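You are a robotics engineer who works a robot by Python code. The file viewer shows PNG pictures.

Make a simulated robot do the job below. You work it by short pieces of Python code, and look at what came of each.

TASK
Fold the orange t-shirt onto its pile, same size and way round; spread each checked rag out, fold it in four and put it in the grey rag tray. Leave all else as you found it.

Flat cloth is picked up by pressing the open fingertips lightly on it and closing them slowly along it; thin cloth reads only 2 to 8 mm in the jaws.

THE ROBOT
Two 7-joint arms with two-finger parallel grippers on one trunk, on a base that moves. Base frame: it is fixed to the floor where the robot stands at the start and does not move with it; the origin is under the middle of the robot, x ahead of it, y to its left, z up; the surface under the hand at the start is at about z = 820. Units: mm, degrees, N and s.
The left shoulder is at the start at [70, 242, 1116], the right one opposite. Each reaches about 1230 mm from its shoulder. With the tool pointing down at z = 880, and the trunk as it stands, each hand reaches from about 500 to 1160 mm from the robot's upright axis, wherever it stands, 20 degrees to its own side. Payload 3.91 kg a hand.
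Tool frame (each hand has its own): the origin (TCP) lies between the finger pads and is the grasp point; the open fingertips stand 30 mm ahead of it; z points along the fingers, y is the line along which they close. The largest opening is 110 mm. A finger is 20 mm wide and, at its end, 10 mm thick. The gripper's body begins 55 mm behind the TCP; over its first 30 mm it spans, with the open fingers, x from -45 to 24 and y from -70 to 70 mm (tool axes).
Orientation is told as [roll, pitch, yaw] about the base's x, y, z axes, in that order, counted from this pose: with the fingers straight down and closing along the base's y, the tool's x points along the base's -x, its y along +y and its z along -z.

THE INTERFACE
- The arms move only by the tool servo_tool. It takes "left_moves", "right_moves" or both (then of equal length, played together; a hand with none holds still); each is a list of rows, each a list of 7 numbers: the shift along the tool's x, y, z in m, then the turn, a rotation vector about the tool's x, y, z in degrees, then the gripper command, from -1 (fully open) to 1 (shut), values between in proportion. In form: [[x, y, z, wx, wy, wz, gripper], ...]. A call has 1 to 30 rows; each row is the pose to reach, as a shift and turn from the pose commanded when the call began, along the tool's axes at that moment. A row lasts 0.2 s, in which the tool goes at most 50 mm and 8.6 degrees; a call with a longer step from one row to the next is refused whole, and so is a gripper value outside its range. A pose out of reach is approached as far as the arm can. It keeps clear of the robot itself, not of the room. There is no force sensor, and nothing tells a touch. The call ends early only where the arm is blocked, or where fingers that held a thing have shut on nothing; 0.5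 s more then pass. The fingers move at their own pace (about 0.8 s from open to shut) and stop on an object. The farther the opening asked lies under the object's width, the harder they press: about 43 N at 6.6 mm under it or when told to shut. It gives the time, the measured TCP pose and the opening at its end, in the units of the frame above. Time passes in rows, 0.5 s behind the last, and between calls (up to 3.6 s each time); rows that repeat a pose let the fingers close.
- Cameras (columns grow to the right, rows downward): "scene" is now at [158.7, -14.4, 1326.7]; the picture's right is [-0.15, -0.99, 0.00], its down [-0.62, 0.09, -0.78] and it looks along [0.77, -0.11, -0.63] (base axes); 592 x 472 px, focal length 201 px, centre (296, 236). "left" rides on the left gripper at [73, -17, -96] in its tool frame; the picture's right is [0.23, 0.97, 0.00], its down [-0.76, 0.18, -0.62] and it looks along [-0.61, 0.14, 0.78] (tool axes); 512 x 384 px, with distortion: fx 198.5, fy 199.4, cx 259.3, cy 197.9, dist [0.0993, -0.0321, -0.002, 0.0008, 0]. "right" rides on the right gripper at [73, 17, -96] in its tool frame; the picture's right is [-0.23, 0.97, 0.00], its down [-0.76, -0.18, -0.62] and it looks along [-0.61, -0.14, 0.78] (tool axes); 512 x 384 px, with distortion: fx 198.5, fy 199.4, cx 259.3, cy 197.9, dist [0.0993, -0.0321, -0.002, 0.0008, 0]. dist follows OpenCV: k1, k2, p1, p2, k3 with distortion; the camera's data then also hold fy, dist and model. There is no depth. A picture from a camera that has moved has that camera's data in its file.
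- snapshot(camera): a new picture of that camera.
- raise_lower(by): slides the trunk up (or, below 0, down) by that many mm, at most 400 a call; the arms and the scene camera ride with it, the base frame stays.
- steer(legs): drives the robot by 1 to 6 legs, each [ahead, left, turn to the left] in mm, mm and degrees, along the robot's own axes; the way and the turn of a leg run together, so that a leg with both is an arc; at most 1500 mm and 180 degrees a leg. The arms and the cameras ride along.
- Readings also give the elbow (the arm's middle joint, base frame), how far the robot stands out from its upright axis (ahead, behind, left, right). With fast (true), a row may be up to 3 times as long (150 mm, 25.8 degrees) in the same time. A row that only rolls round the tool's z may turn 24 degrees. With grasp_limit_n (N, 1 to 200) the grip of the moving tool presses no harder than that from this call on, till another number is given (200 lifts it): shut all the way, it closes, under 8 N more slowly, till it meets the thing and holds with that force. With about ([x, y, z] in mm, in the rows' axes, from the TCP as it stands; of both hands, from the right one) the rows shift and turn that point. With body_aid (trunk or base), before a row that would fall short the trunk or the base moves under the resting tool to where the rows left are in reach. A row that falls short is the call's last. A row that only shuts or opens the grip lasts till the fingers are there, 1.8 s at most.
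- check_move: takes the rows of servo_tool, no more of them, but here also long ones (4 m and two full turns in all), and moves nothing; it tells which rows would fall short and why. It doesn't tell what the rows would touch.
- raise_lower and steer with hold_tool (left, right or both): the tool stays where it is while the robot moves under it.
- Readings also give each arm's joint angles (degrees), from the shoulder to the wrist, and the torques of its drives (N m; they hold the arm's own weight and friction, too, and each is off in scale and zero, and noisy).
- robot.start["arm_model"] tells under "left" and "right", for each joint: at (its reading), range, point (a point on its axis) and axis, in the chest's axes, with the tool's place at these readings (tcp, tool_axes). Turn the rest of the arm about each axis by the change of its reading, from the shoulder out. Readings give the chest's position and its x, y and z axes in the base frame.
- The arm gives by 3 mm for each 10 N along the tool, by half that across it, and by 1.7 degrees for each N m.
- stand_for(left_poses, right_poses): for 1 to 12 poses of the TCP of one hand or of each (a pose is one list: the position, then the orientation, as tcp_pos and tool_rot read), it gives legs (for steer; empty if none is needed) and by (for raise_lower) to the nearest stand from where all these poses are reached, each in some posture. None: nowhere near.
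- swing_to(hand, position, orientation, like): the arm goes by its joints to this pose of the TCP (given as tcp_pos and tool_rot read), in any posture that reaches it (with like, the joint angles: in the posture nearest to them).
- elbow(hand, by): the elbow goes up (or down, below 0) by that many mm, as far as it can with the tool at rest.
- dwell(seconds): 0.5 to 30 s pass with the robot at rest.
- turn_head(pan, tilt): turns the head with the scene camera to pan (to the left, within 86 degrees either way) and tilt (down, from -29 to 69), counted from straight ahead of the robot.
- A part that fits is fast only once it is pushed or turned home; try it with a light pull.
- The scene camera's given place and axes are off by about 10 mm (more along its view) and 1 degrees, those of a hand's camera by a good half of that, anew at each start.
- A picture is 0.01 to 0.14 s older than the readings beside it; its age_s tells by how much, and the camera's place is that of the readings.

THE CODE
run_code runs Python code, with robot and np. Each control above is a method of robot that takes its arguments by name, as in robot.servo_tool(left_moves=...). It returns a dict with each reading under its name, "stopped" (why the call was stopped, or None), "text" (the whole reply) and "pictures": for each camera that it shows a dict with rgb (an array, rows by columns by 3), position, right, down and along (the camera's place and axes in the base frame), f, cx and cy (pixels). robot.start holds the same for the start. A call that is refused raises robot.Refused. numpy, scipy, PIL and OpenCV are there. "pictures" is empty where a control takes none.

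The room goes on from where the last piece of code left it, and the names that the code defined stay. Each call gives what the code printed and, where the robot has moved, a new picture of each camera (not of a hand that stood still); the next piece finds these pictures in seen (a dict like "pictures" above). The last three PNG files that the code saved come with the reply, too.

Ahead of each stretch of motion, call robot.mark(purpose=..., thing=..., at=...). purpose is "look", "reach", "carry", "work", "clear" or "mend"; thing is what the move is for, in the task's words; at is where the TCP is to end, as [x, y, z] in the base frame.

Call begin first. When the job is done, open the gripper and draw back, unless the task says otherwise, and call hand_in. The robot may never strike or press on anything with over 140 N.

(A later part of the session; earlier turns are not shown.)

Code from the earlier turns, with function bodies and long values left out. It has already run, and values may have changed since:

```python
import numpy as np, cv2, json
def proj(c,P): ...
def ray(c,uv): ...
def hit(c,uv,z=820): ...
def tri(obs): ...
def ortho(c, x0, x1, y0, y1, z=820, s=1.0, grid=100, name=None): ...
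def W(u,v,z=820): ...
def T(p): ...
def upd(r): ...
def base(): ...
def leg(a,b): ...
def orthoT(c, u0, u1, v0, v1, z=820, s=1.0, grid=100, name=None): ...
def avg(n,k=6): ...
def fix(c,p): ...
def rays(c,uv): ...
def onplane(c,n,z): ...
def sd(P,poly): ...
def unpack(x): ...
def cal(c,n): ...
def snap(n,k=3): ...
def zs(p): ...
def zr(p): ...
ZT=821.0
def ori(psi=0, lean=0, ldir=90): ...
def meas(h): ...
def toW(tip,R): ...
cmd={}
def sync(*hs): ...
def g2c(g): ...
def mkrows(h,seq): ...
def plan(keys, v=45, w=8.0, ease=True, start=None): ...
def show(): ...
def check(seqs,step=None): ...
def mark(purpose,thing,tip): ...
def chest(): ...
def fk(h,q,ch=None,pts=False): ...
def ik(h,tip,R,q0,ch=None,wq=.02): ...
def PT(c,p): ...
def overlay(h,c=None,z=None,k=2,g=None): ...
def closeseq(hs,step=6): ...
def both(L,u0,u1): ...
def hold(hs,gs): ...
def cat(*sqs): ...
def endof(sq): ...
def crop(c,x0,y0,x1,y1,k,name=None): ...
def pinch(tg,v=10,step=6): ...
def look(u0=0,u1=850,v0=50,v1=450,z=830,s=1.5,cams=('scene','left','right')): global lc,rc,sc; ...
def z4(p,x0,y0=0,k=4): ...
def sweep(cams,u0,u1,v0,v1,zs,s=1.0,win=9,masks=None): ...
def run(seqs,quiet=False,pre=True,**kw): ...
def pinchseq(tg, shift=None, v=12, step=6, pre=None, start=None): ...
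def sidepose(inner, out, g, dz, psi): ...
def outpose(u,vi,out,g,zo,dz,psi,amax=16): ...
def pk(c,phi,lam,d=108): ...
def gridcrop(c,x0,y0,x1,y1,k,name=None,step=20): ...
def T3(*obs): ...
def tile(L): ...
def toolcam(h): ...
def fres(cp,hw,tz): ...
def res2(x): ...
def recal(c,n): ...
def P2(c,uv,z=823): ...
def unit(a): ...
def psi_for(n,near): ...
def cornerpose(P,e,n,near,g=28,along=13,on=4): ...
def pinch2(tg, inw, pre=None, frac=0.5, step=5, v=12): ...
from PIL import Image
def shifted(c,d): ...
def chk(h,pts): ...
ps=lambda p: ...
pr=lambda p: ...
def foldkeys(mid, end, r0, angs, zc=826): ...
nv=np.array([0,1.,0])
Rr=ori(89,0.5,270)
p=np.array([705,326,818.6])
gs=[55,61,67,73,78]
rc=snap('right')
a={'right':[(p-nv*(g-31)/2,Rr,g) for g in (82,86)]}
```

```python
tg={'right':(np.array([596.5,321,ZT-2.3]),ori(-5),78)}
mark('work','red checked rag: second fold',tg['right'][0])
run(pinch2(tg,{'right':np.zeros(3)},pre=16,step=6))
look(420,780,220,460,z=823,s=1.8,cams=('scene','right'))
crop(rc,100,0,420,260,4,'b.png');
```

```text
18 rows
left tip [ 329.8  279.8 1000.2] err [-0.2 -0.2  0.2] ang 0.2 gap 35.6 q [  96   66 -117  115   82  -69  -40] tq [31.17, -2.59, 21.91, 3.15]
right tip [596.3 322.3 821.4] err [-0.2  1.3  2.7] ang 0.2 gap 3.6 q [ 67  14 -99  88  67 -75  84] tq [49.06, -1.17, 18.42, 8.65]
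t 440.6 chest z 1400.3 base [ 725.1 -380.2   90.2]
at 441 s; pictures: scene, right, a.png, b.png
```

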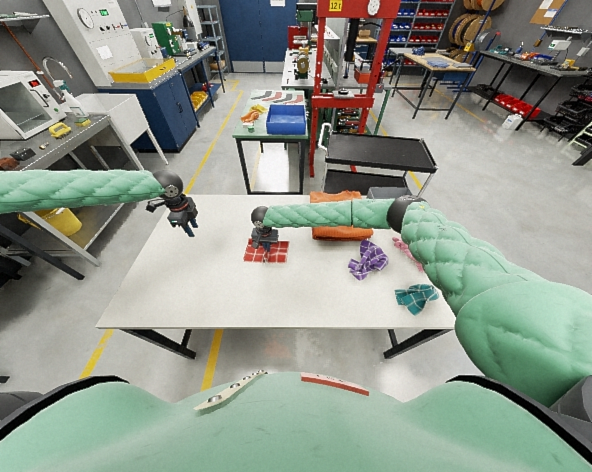

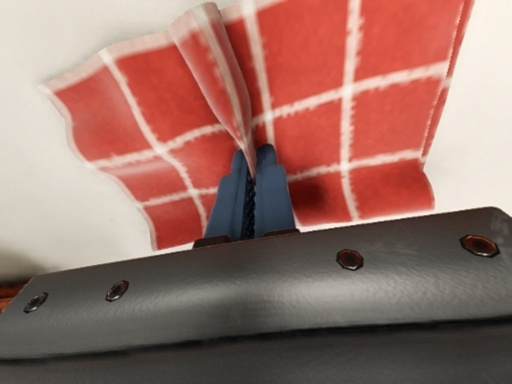

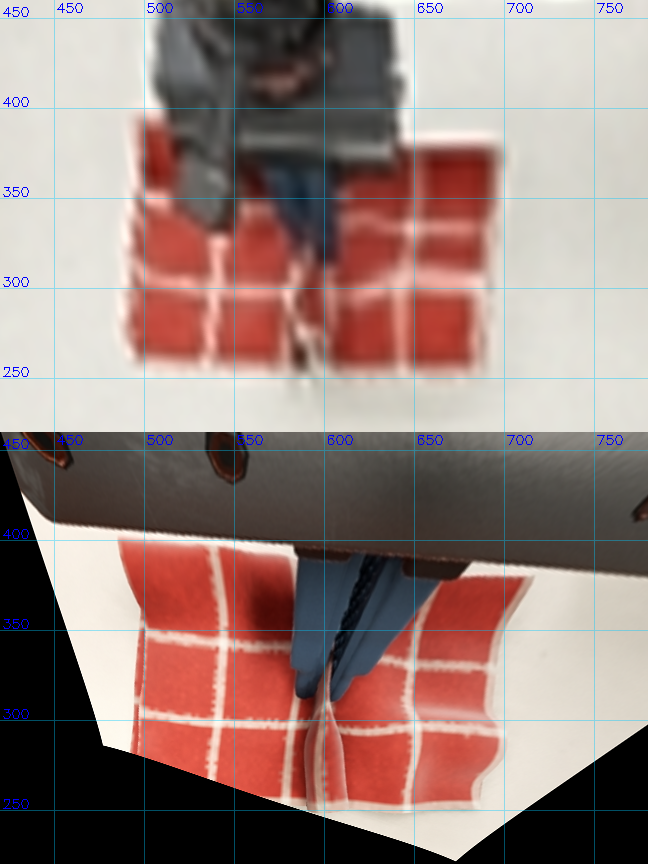

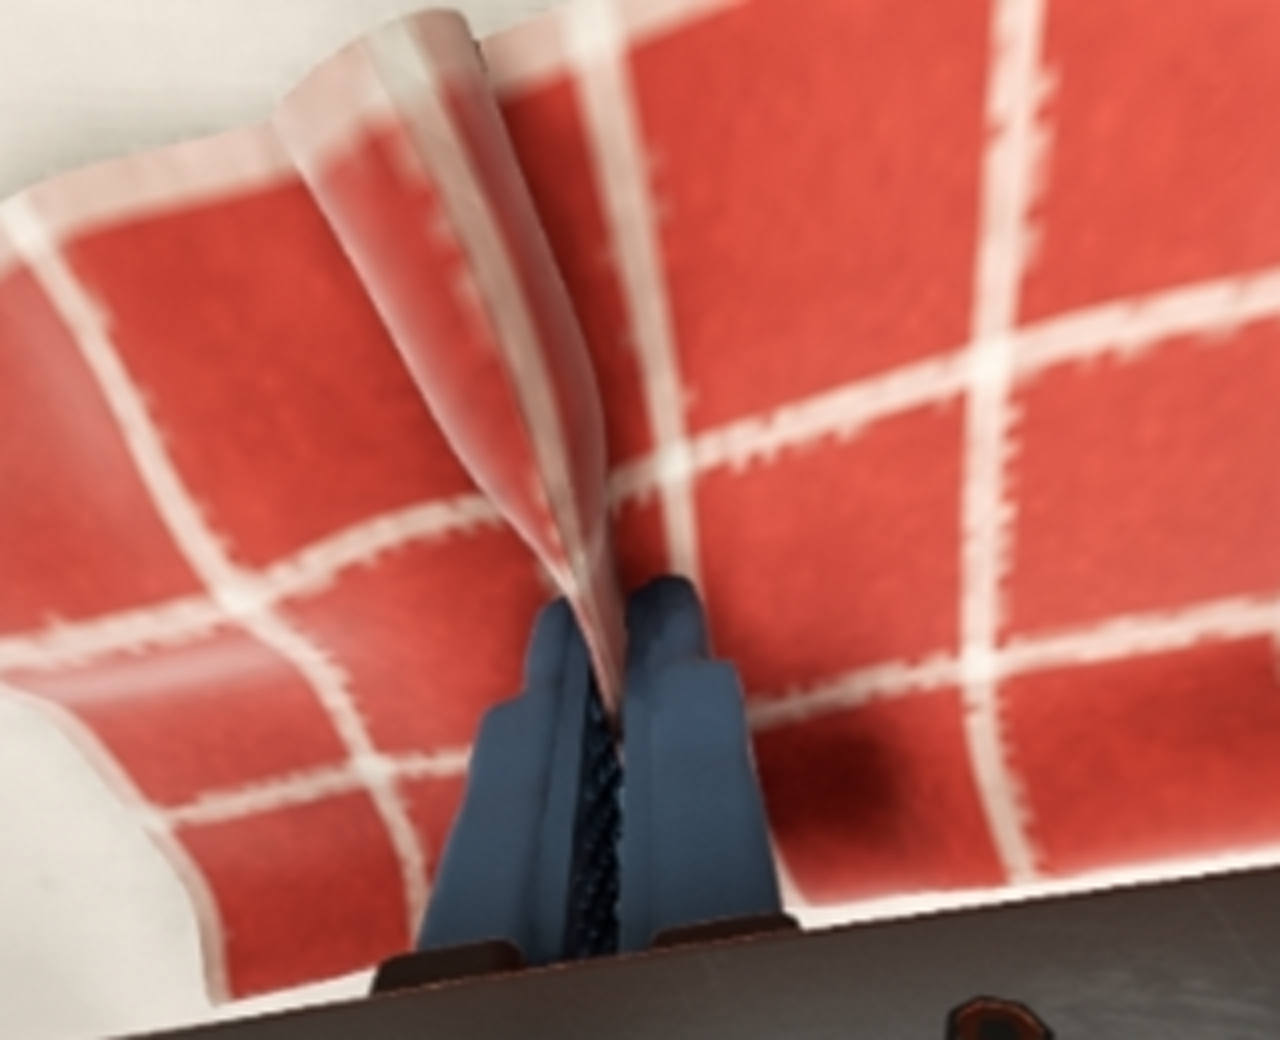

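```python
run(plan({'right':[((597,322,890),None,None),((615,330,965),ori(-3),None)]},v=[22,28]))
sc=snap('scene');lc=snap('left');rc=snap('right')
Image.fromarray(np.hstack([crop(sc,230,200,310,280,10),crop(rc,160,0,360,200,4)])).save('s.png')
```

```text
8 rows
left tip [ 329.7  280.  1000. ] err [-0.3  0.   0. ] ang 0.2 gap 35.6 q [  96   66 -117  115   82  -69  -40] tq [31.25, -2.33, 21.34, 3.31]
right tip [615.1 331.  964.7] err [ 0.1  1.  -0.3] ang 0.3 gap 3.2 q [ 75  18 -94  97  74 -82  83] tq [54.14, -0.71, 22.25, 8.11]
t 442.7 chest z 1399.8 base [ 725.1 -380.3   90.2]
at 445 s; pictures: scene, right, s.png
```

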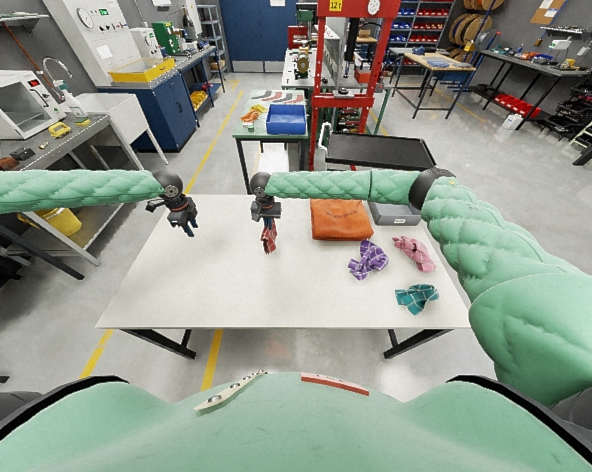

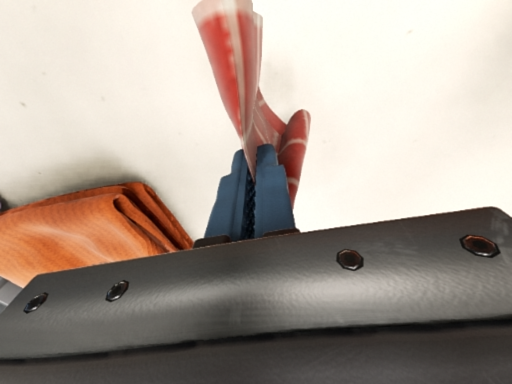

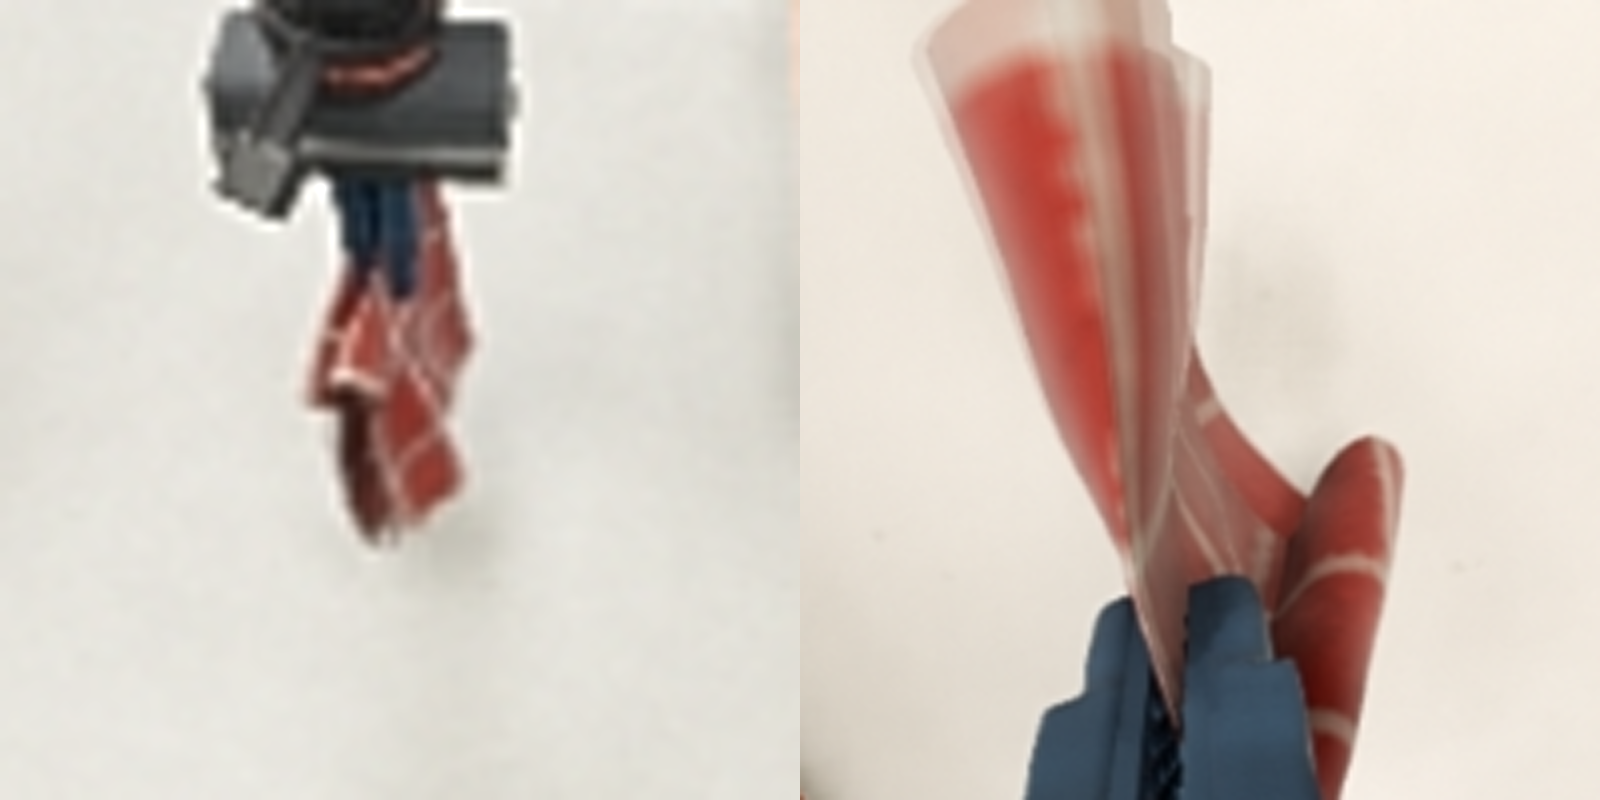

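```python
mark('carry','red checked rag: to the grey rag tray',(1292,601,850))
run(plan({'right':[((820,440,1020),ori(0),None),((1050,585,1020),ori(0),None),((1118,601,1000),ori(0),None),((1168,601,952),ori(0,4,180),None),((1215,601,915),ori(0,9,180),None),((1256,601,882),ori(0,12,180),None),((1284,601,860),ori(0,12,180),None)]},v=[46,46,36,24,22,20,16]))
sc=snap('scene');rc=snap('right')
crop(sc,355,170,435,240,10,'s.png');
```

```text
26 rows
left tip [ 330.6  279.8 1000.5] err [ 0.6 -0.2  0.5] ang 0.3 gap 35.6 q [  96   66 -117  115   82  -69  -40] tq [30.18, -3.01, 21.9, 2.58]
right tip [1285.2  601.5  858.8] err [ 1.2  0.5 -1.2] ang 0.2 gap 3.2 q [ 68  36 -81  31  97 -74  -9] tq [59.25, 11.47, 13.49, 4.74]
t 450.6 chest z 1400.6 base [ 725.1 -380.2   90.2]
at 451 s; pictures: scene, right, s.png
```

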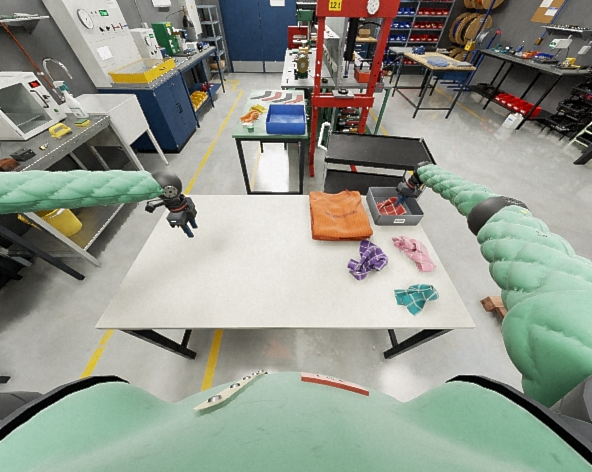

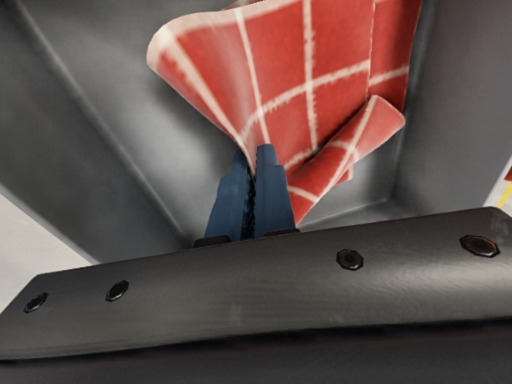

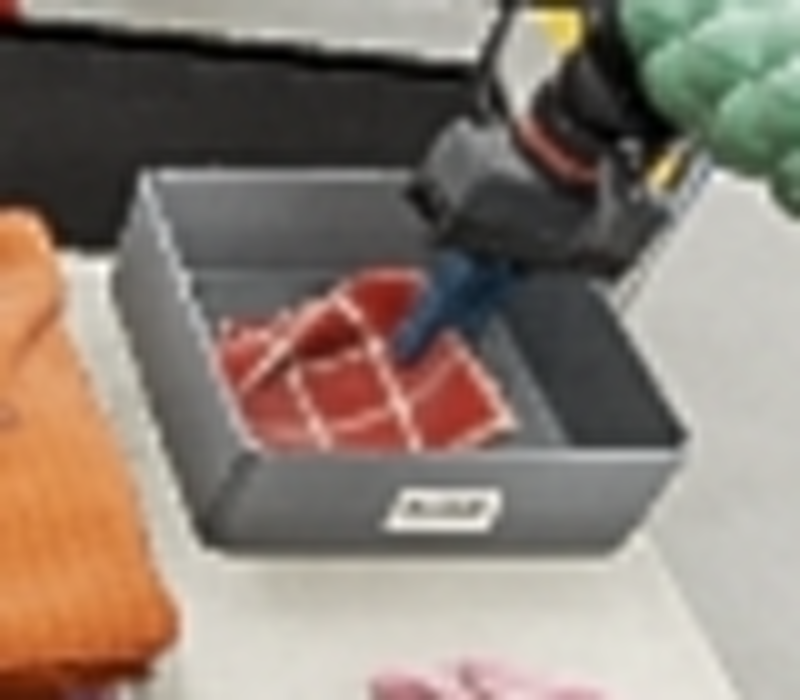

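```python
rc_a=rc;sc_a=sc
crop(rc,130,0,450,240,4,'b.png');orthoT(rc,1140,1380,490,720,z=833,s=3.5,grid=50,name='a.png');
```

```text
at 451 s; pictures: b.png, a.png
```

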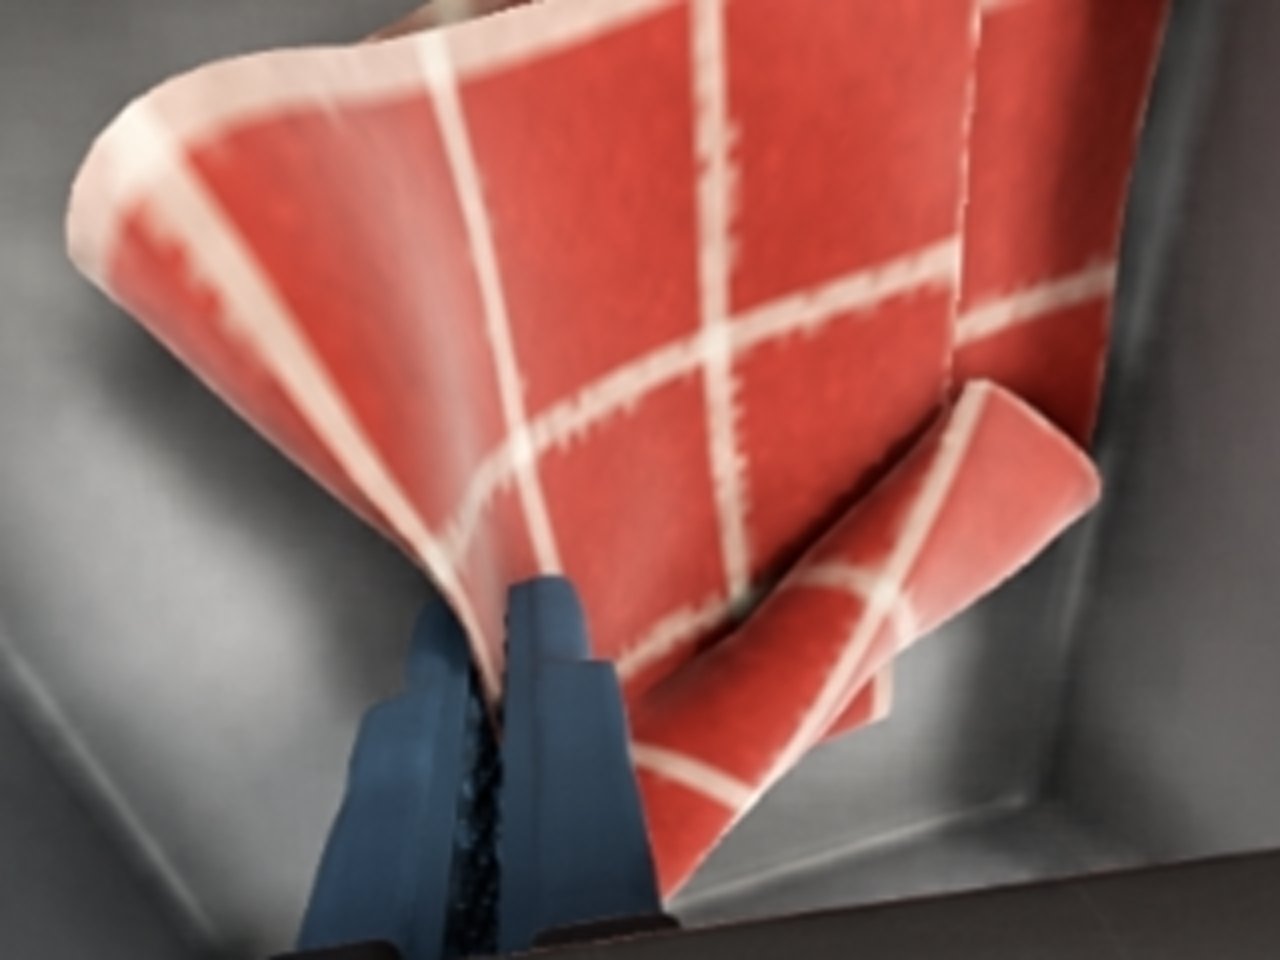

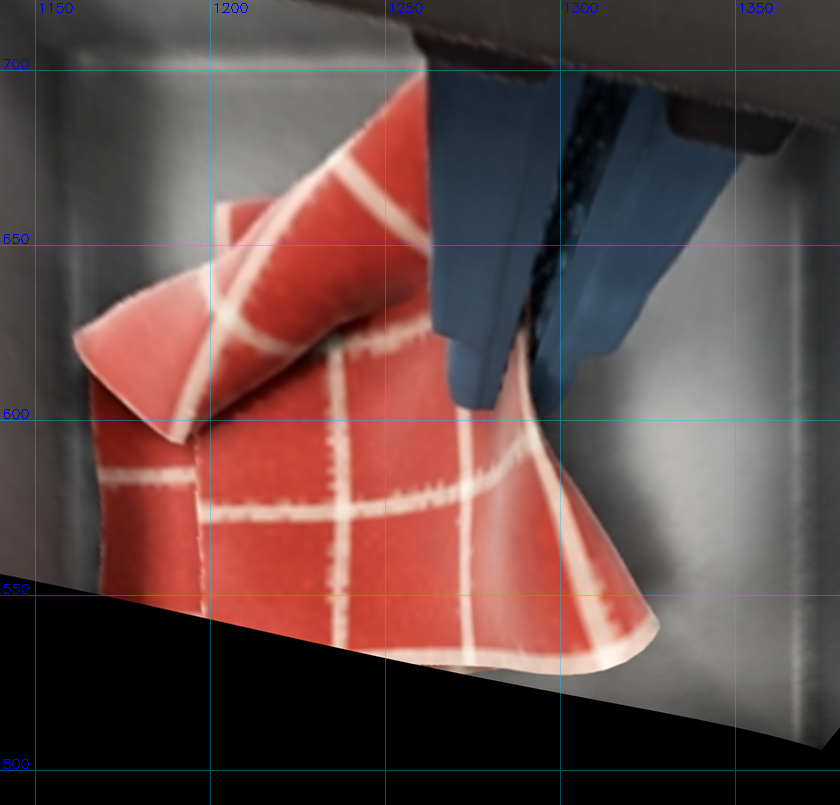

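```python
a=plan({'right':[((1300,601,848),ori(0,10,180),None)]},v=12)
b={'right':[(endof(a)['right'][0],endof(a)['right'][1],20)]}
c=plan({'right':[((1316,601,843),ori(0,2,180),20),((1321,601,835),ori(0),20),((1314,601,870),None,20),((1255,590,935),None,20)]},v=[10,8,25,35],start=endof(cat(a,b)))
run(a,quiet=True)
mark('clear','red checked rag',(1255,590,935))
run(cat(b,c))
sc=snap('scene');rc=snap('right')
Image.fromarray(np.hstack([orthoT(c,1130,1400,470,730,z=833,s=2.6,grid=50) for c in (sc,rc)])).save('a.png')
Image.fromarray(np.hstack([crop(sc,368,188,418,228,18),crop(rc,120,0,390,180,4)])).save('b.png')
```

```text
9 rows
left tip [ 330.5  279.9 1000.5] err [ 0.5 -0.1  0.5] ang 0.3 gap 35.6 q [  96   66 -117  115   82  -69  -40] tq [30.38, -3.72, 21.73, 3.05]
right tip [1254.7  590.7  934.4] err [-0.3  0.7 -0.6] ang 0.1 gap 20.4 q [ 75  43 -90  53  87 -75  10] tq [56.62, 7.92, 18.15, 3.76]
t 454.8 chest z 1400.8 base [ 725.1 -380.3   90.2]
at 455 s; pictures: scene, right, a.png, b.png
```

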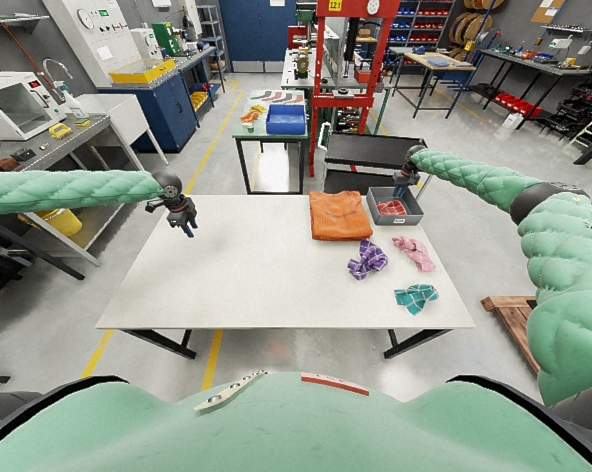

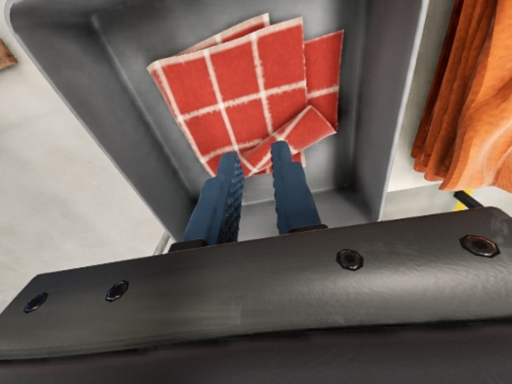

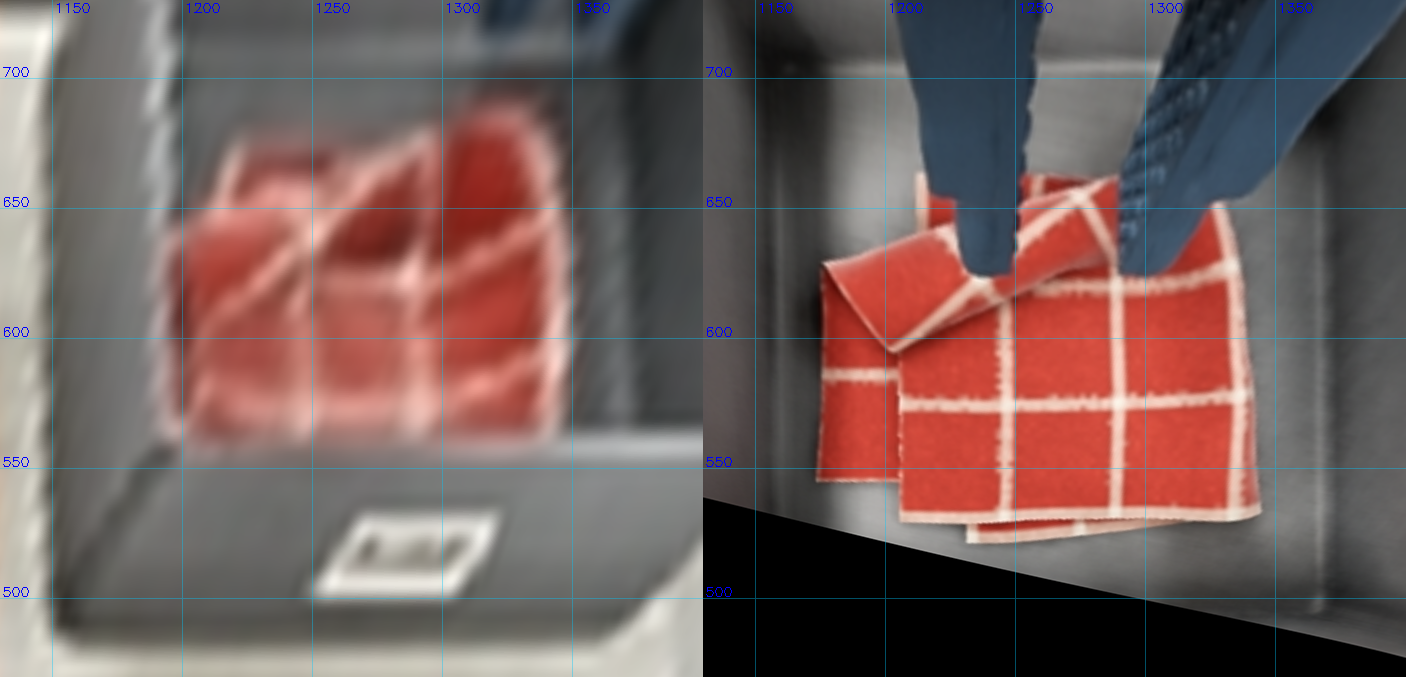

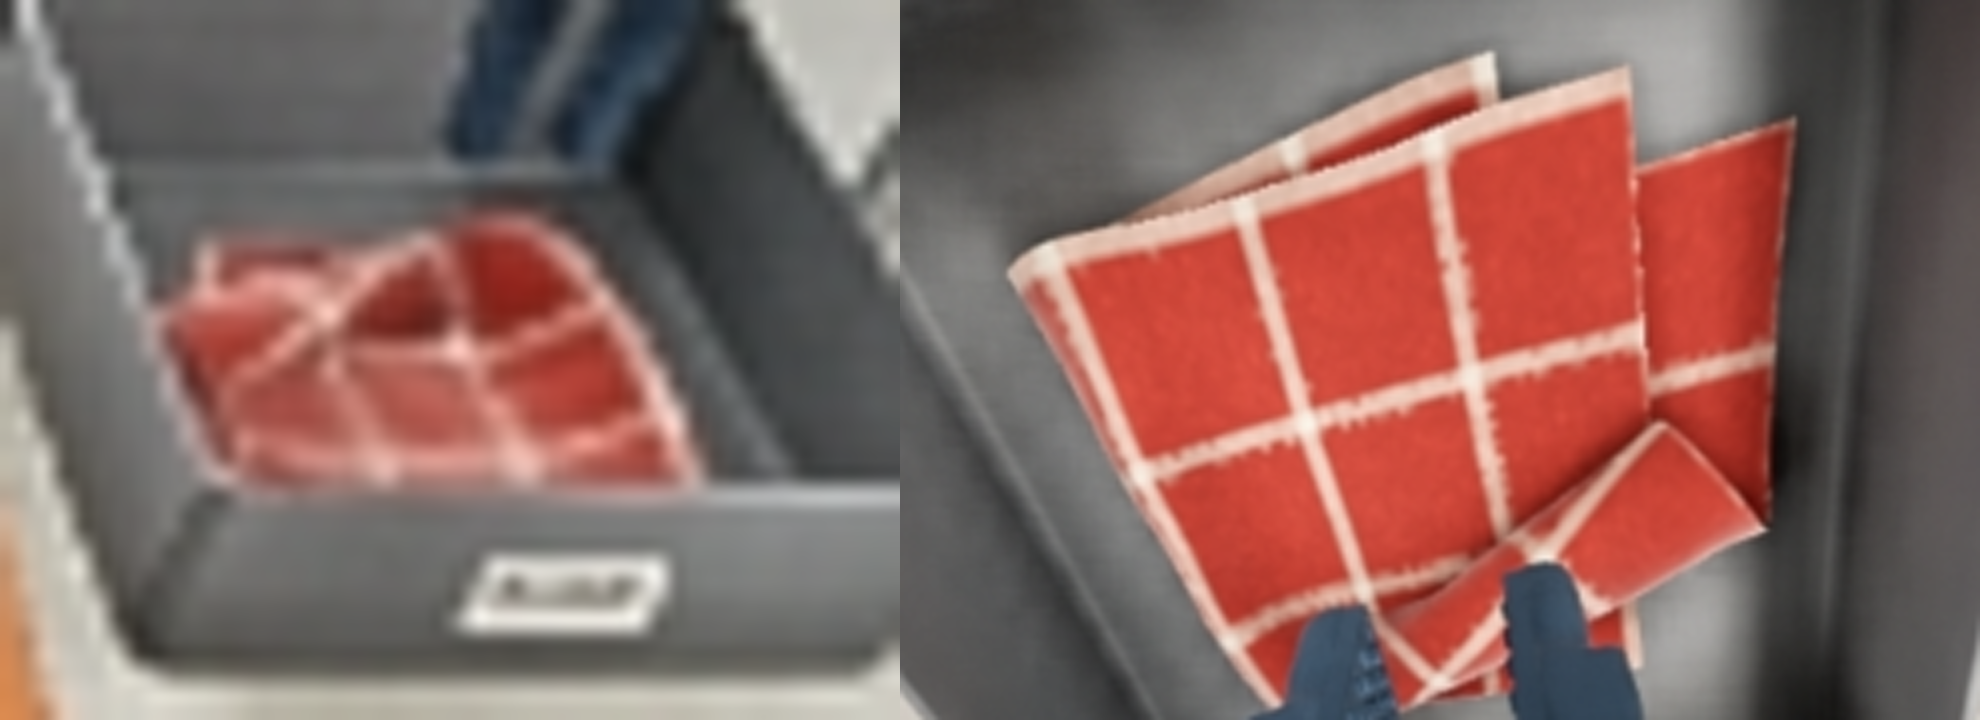

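```python
def tryseq(keys,shift=(0,0,0),v=45):
    k={h:[(np.array(t,float)+shift,R,g) for t,R,g in L] for h,L in keys.items()}
    sq=plan(k,v=v);n=len(sq['left']);idx=np.unique(np.linspace(0,n-1,min(n,30)).round().astype(int))
    r=robot.check_move(**{h+'_moves':mkrows(h,[s[i] for i in idx]) for h,s in sq.items()})
    print(n,r['text'][:700]);return r
# pick-up, left near / right far
tryseq({'left':[((420,270,960),ori(-50),78),((596,262,880),ori(0,5,90),78),((596,262,820),ori(0,5,90),78),((596,262,980),ori(0,5,90),0)],
        'right':[((900,450,1050),ori(90),78),((600,372,880),ori(180,13,270),78),((600,372,820),ori(180,13,270),78),((600,372,980),ori(180,13,270),0)]})
for b in ((1100,-340),(1200,-340),(1000,-340)):
    sh=np.array([725-b[0],-380-b[1],0]);print(b)
    tryseq({'left':[((1100,400,1020),ori(-90,5,0),0),((1207,470,980),ori(-90,5,0),0),((1207,640,850),ori(-90,5,0),0),((1207,665,838),ori(-90,5,0),0)],
        'right':[((1400,400,1020),ori(90,13,180),0),((1317,470,980),ori(90,13,180),0),((1317,640,850),ori(90,13,180),0),((1317,665,838),ori(90,13,180),0)]},shift=sh)
```

```text
29 left hand would fall short: row 26, 27, 28 (row 26: the arm would meet the other arm; short by 26.0 mm and 0.0 degrees; another posture of the arm reaches the last pose; with body_aid the robot looks for a place from which the rows are in reach)
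right hand would fall short: row 24, 25, 26, 27, 28, 29 (row 24: joint 6, 7 at its end (1 is at the shoulder); short by 4.0 mm and 49.0 degrees; another posture of the arm reaches the last pose; with body_aid the robot looks for a place from which the rows are in reach)
(1100, -340)
22 left hand would fall short: row 22 (row 22: joint 4 at its end (1 is at the shoulder); short by 7.0 mm and 0.0 degrees; the last pose is in reach with the trunk moved by -50.0 mm; with body_aid the robot looks for a place from which the rows are in reach)
(1200, -340)
22 every row is in reach
(1000, -340)
22 left hand would fall short: row 21, 22 (row 21: the arm is stretched; short by 31.0 mm and 0.0 degrees; the last pose is in reach with the trunk moved by -200.0 mm; with body_aid the robot looks for a place from which the rows are in reach)
at 455 s; pictures: scene
```

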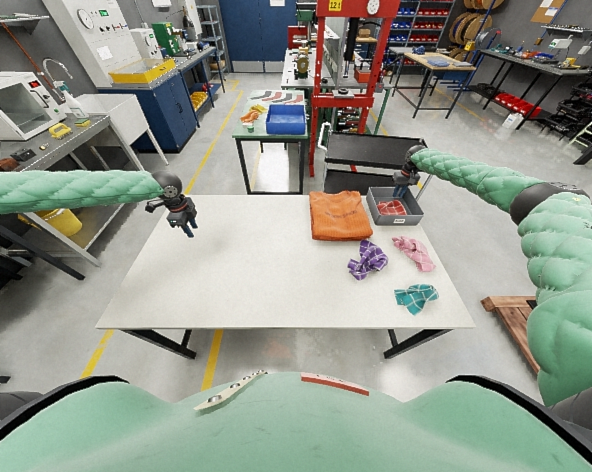

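```python
pr=lambda p:z4((p[0]-900,p[1]),120,0,4)
P=P2(rc,pr((1630,67)),832);print(P)
n=np.array([1.,0,0]);e=np.array([0,1.,0])
t=list(cornerpose(P,e,n,0,g=44,along=9,on=-3));t[0][2]=825;print(t[0])
mark('mend','red checked rag: top corner, to fold it anew',t[0])
a=plan({'right':[(t[0]+[2,8,60],t[1],44),(t[0]+[0,0,14],t[1],44),tuple(t)]},v=[35,25,8])
run(a)
rc=snap('right');im0=crop(rc,130,60,390,260,3)
run(pinch2({'right':tuple(t)},{'right':n},pre=None,step=5))
rc=snap('right');Image.fromarray(np.hstack([im0,crop(rc,130,60,390,260,3)])).save('b.png')
```

```text
[1205.1  529.7  832. ]
[1224.1  538.7  825. ]
7 rows
left tip [ 330.   279.5 1000.2] err [-0.  -0.5  0.2] ang 0.3 gap 35.6 q [  96   66 -117  115   82  -69  -40] tq [30.05, -3.12, 21.89, 3.26]
right tip [1223.7  539.4  828.4] err [-0.4  0.7  3.4] ang 0.4 gap 44.4 q [ 68  44 -92  59  85 -67  16] tq [46.49, 8.61, 15.78, 4.33]
t 456.7 chest z 1401.2 base [ 725.1 -380.3   90.2]
11 rows
left tip [ 329.8  279.8 1000.2] err [-0.2 -0.2  0.2] ang 0.2 gap 35.6 q [  96   66 -117  115   82  -69  -40] tq [31.0, -3.24, 21.38, 3.88]
right tip [1231.4  539.9  828.5] err [-2.2  1.2  3.5] ang 0.4 gap 2.8 q [ 68  44 -91  58  85 -67  15] tq [45.9, 11.96, 15.09, 3.19]
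t 459.1 chest z 1401.1 base [ 725.1 -380.3   90.2]
at 459 s; pictures: scene, right, b.png
```

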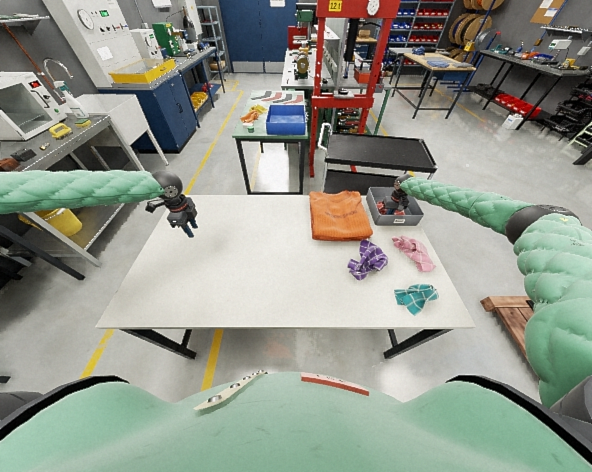

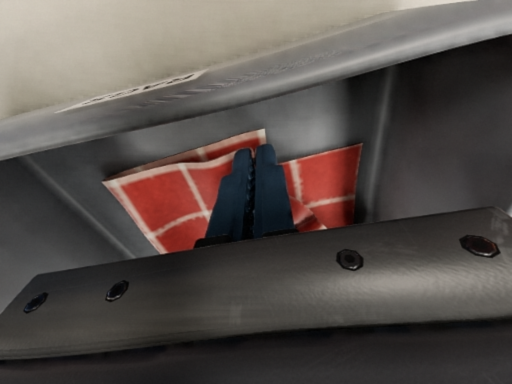

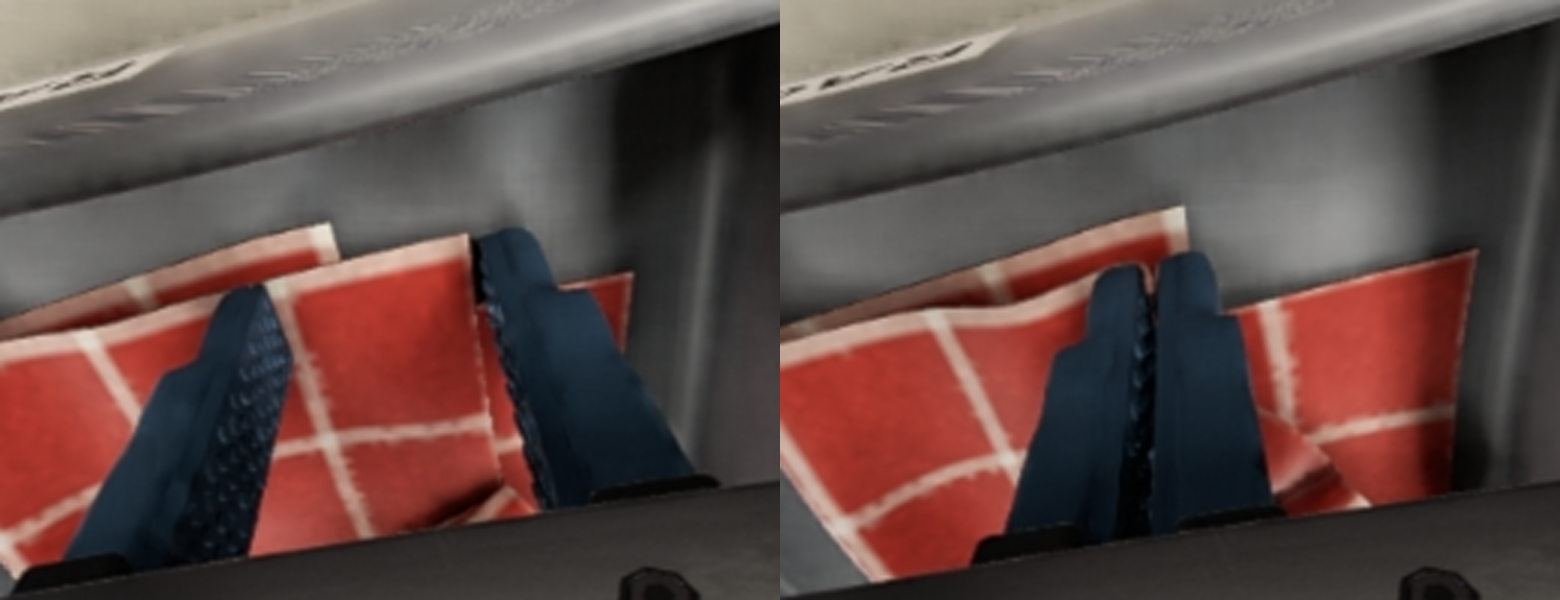

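```python
mark('mend','red checked rag: hang it open',(700,380,1215))
Rl=ori(-45,70,45);pre=np.array([672,400,1000.])-Rl.apply([0,0,120.]);L0=cmd['left'][0]
sq=plan({'right':[((1235,545,880),None,None),((1240,570,1080),ori(-5),None),((1160,520,1255),ori(-15),None),((900,420,1275),ori(-32),None),((700,380,1222),ori(-45),None)],
         'left':[(L0,None,None),(L0+[15,0,5],ori(-84,10,6),None),((400,285,1015),ori(-72,28,18),None),((500,295,1030),ori(-58,50,32),None),(pre,Rl,36)]},v=[25,42,46,46,42])
run(sq)
sc=snap('scene');lc=snap('left');rc=snap('right')
Image.fromarray(np.hstack([crop(sc,250,158,330,238,11),crop(rc,170,30,346,206,5)])).save('s.png')
Image.fromarray(overlay('left',lc,k=3)[:900,300:1300]).save('b.png')
```

```text
24 rows
left tip [ 592.   320.1 1041. ] err [-0.2 -0.2 -0. ] ang 0.3 gap 35.6 q [ 46  61 -74 124   9 -21  54] tq [26.78, 17.53, 20.31, 10.92]
right tip [ 700.3  380.7 1221.5] err [ 0.3  0.7 -0.5] ang 0.4 gap 2.8 q [ 93  26 -88 100  92 -92 118] tq [55.3, 0.28, 23.01, 2.9]
t 465.1 chest z 1400.9 base [ 725.1 -380.3   90.2]
at 468 s; pictures: scene, right, left, s.png, b.png
```

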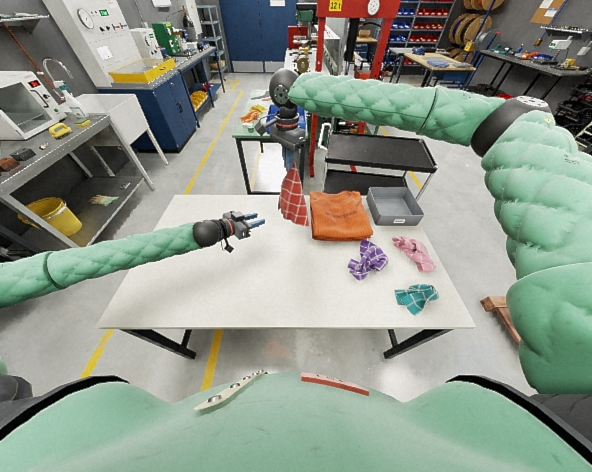

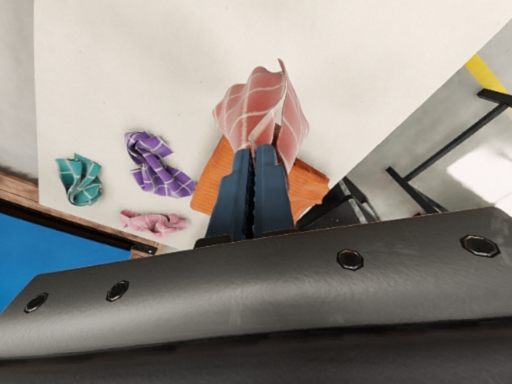

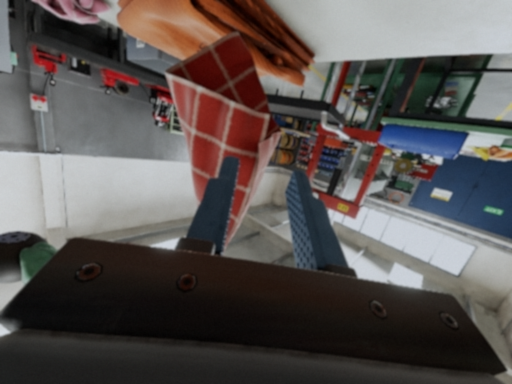

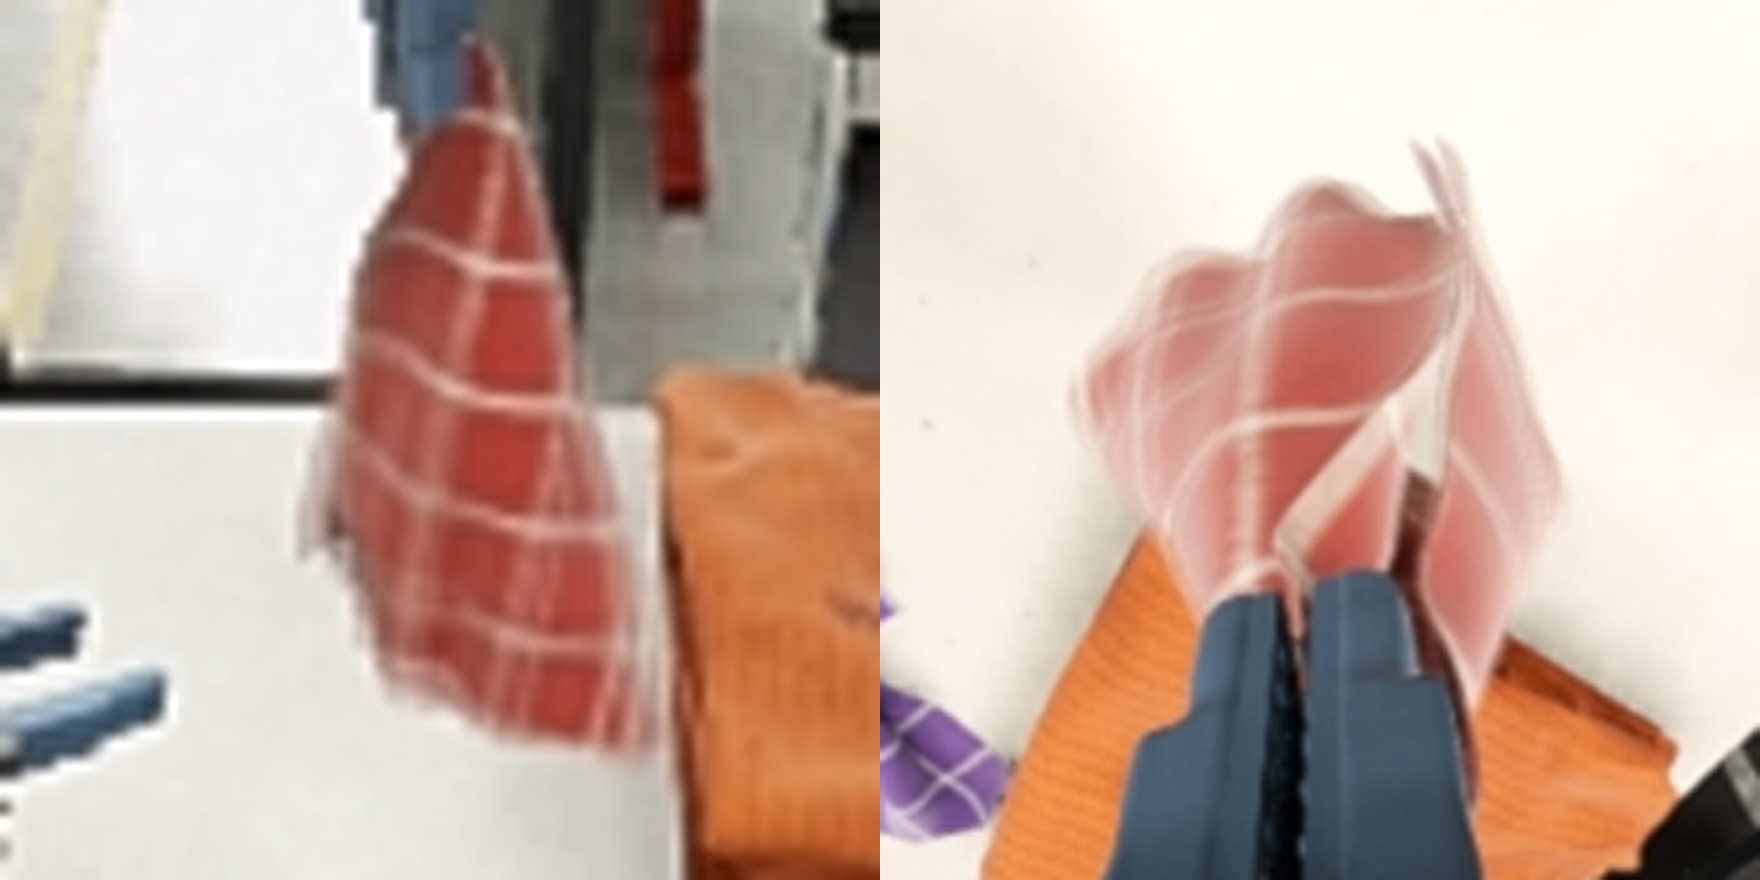

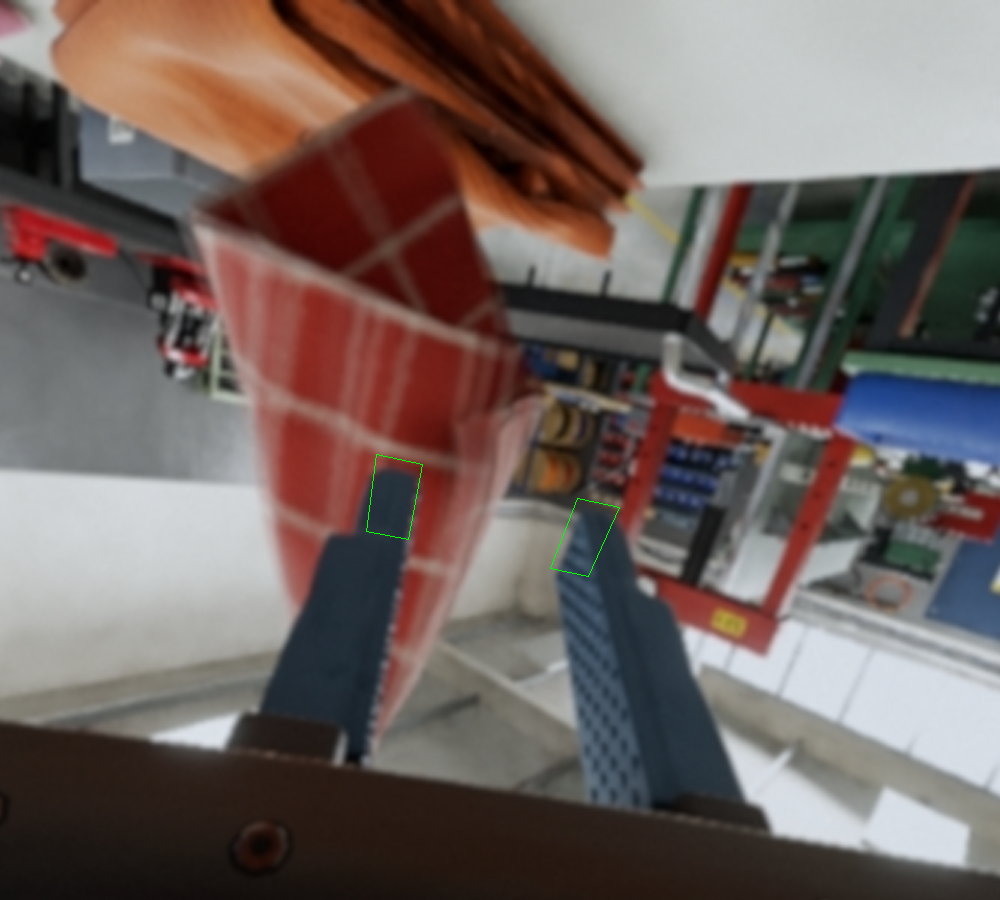

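```python
sc=snap('scene');lc=snap('left');rc=snap('right')
Image.fromarray(np.hstack([gridcrop(sc,265,185,305,225,15,step=5),gridcrop(rc,240,45,300,105,10,step=10),gridcrop(lc,235,105,295,165,10,step=10)])).save('s.png')
```

```text
at 472 s; pictures: s.png
```

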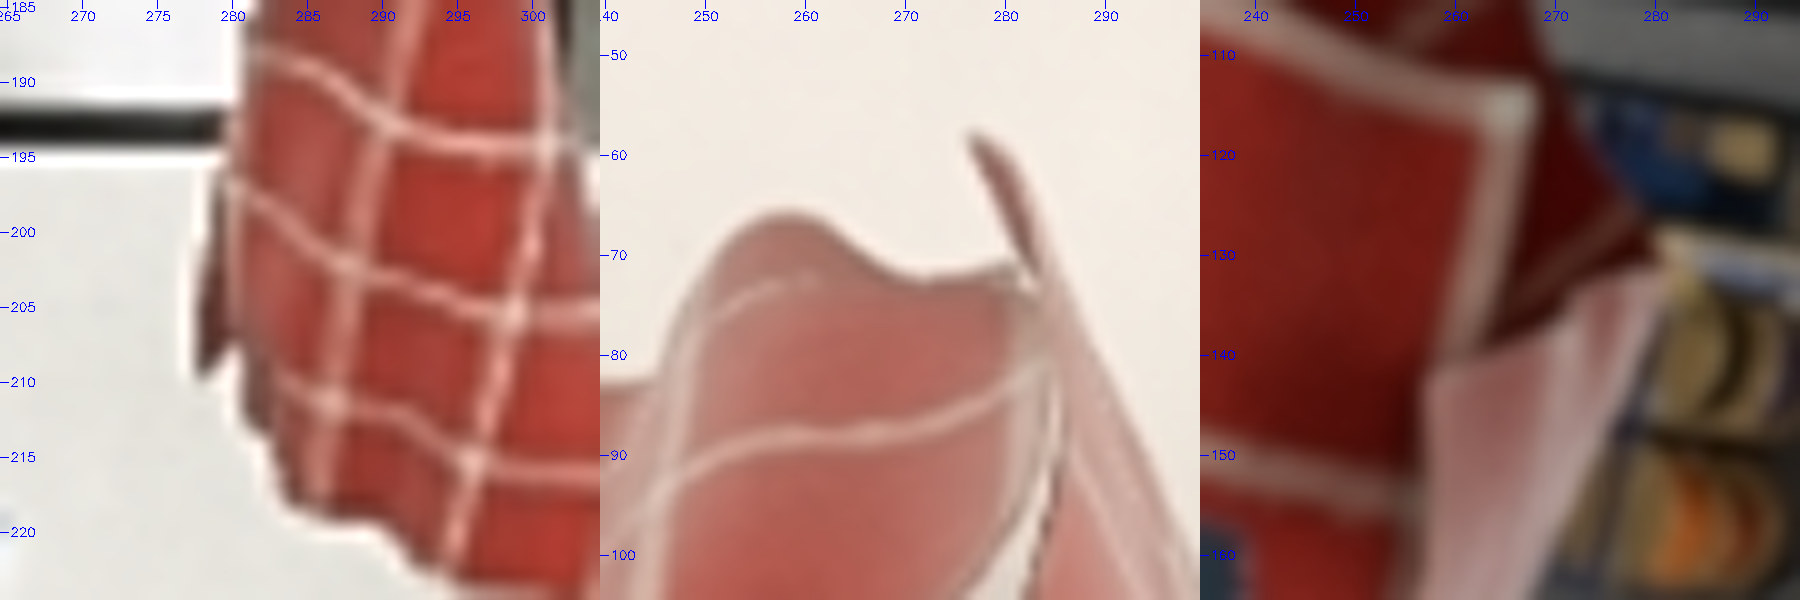

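```python
c1=T3((sc,(277.8,210)),(rc,(276.2,57.3)),(lc,(256.7,142)));c2=T3((sc,(281,213)),(rc,(281,70.5)),(lc,(268,112.5)))
c3=T3((rc,(285,80)),(lc,(258,155)))
c1b=T3((rc,(276.2,57.3)),(lc,(256.7,142)))
print(c1,c1b,c2,c3)
C=c1b[0];tip=C-Rl.apply([9,0,-16]);print(tip,[Rl.inv().apply(c[0]-tip).round(1) for c in (c2,c3)])
```

```text
(array([ 656.9,  379.7, 1026.3]), array([0.9, 0.8, 0.6])) (array([ 657. ,  379.4, 1025.6]), array([0.5, 0.5])) (array([666.6, 397.7, 993.2]), array([0.9, 0.9, 1.1])) (array([ 668.9,  400.5, 1041. ]), array([0.2, 0.2]))
[ 669.8  392.2 1028.6] [array([32.8,  6.1, 13.7]), array([-13.5,   6.5,   0.7])]
at 472 s; pictures: none, as the robot has not moved
```

```python
Rl=ori(-42,84,48);tip=C-Rl.apply([8,0,-14]);print(tip,[Rl.inv().apply(c[0]-tip).round(1) for c in (c2,c3)])
mark('reach','red checked rag: neighbouring corner',tip)
a=plan({'left':[(tip-Rl.apply([0,0,30.]),Rl,26),(tip,Rl,26)]},v=[30,12])
run(cat(a,{'left':[(tip,Rl,g) for g in (14,4,0,0)]}))
mark('work','red checked rag: spread it out',(468,190,1110))
sq=plan({'left':[((590,355,1040),ori(-58,62,32),None),((525,315,1072),ori(-74,38,16),None)],'right':[((700,362,1200),ori(-10),None),((703,320,1170),ori(35),None)]},v=28,w=8.3)
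print([round(np.linalg.norm(a[0]-b[0])) for a,b in zip(sq['left'],sq['right'])])
run(sq)
sc=snap('scene');crop(sc,215,150,325,260,8,'s.png');
```

```text
[ 666.8  390.4 1032.1] [array([38.2,  5.1,  9.3]), array([-9.8,  5.2,  8. ])]
11 rows
left tip [ 666.5  390.1 1031.1] err [-0.4 -0.3 -1. ] ang 0.2 gap 1.6 q [ 31  44 -56 114  -9 -16  58] tq [27.59, 14.82, 19.11, 13.95]
right tip [ 700.2  380.9 1222.1] err [0.2 0.9 0.1] ang 0.2 gap 2.8 q [ 93  26 -88 100  92 -92 119] tq [56.12, 0.78, 23.33, 3.35]
t 474.6 chest z 1400.9 base [ 725.1 -380.2   90.2]
[192, 192, 192, 193, 195, 196, 198, 200, 201, 203, 203]
11 rows
left tip [ 525.8  314.9 1071.7] err [ 0.8 -0.1 -0.3] ang 0.2 gap 1.6 q [ 54  61 -63 118  87 -57 -26] tq [30.53, 16.7, 22.74, 7.3]
right tip [ 703.6  321.1 1170. ] err [0.6 1.1 0. ] ang 0.5 gap 2.4 q [ 89  29 -89 108  89 -90  45] tq [53.22, 0.49, 22.67, 4.36]
t 479.4 chest z 1400.4 base [ 725.1 -380.2   90.2]
at 480 s; pictures: scene, right, left, s.png
```

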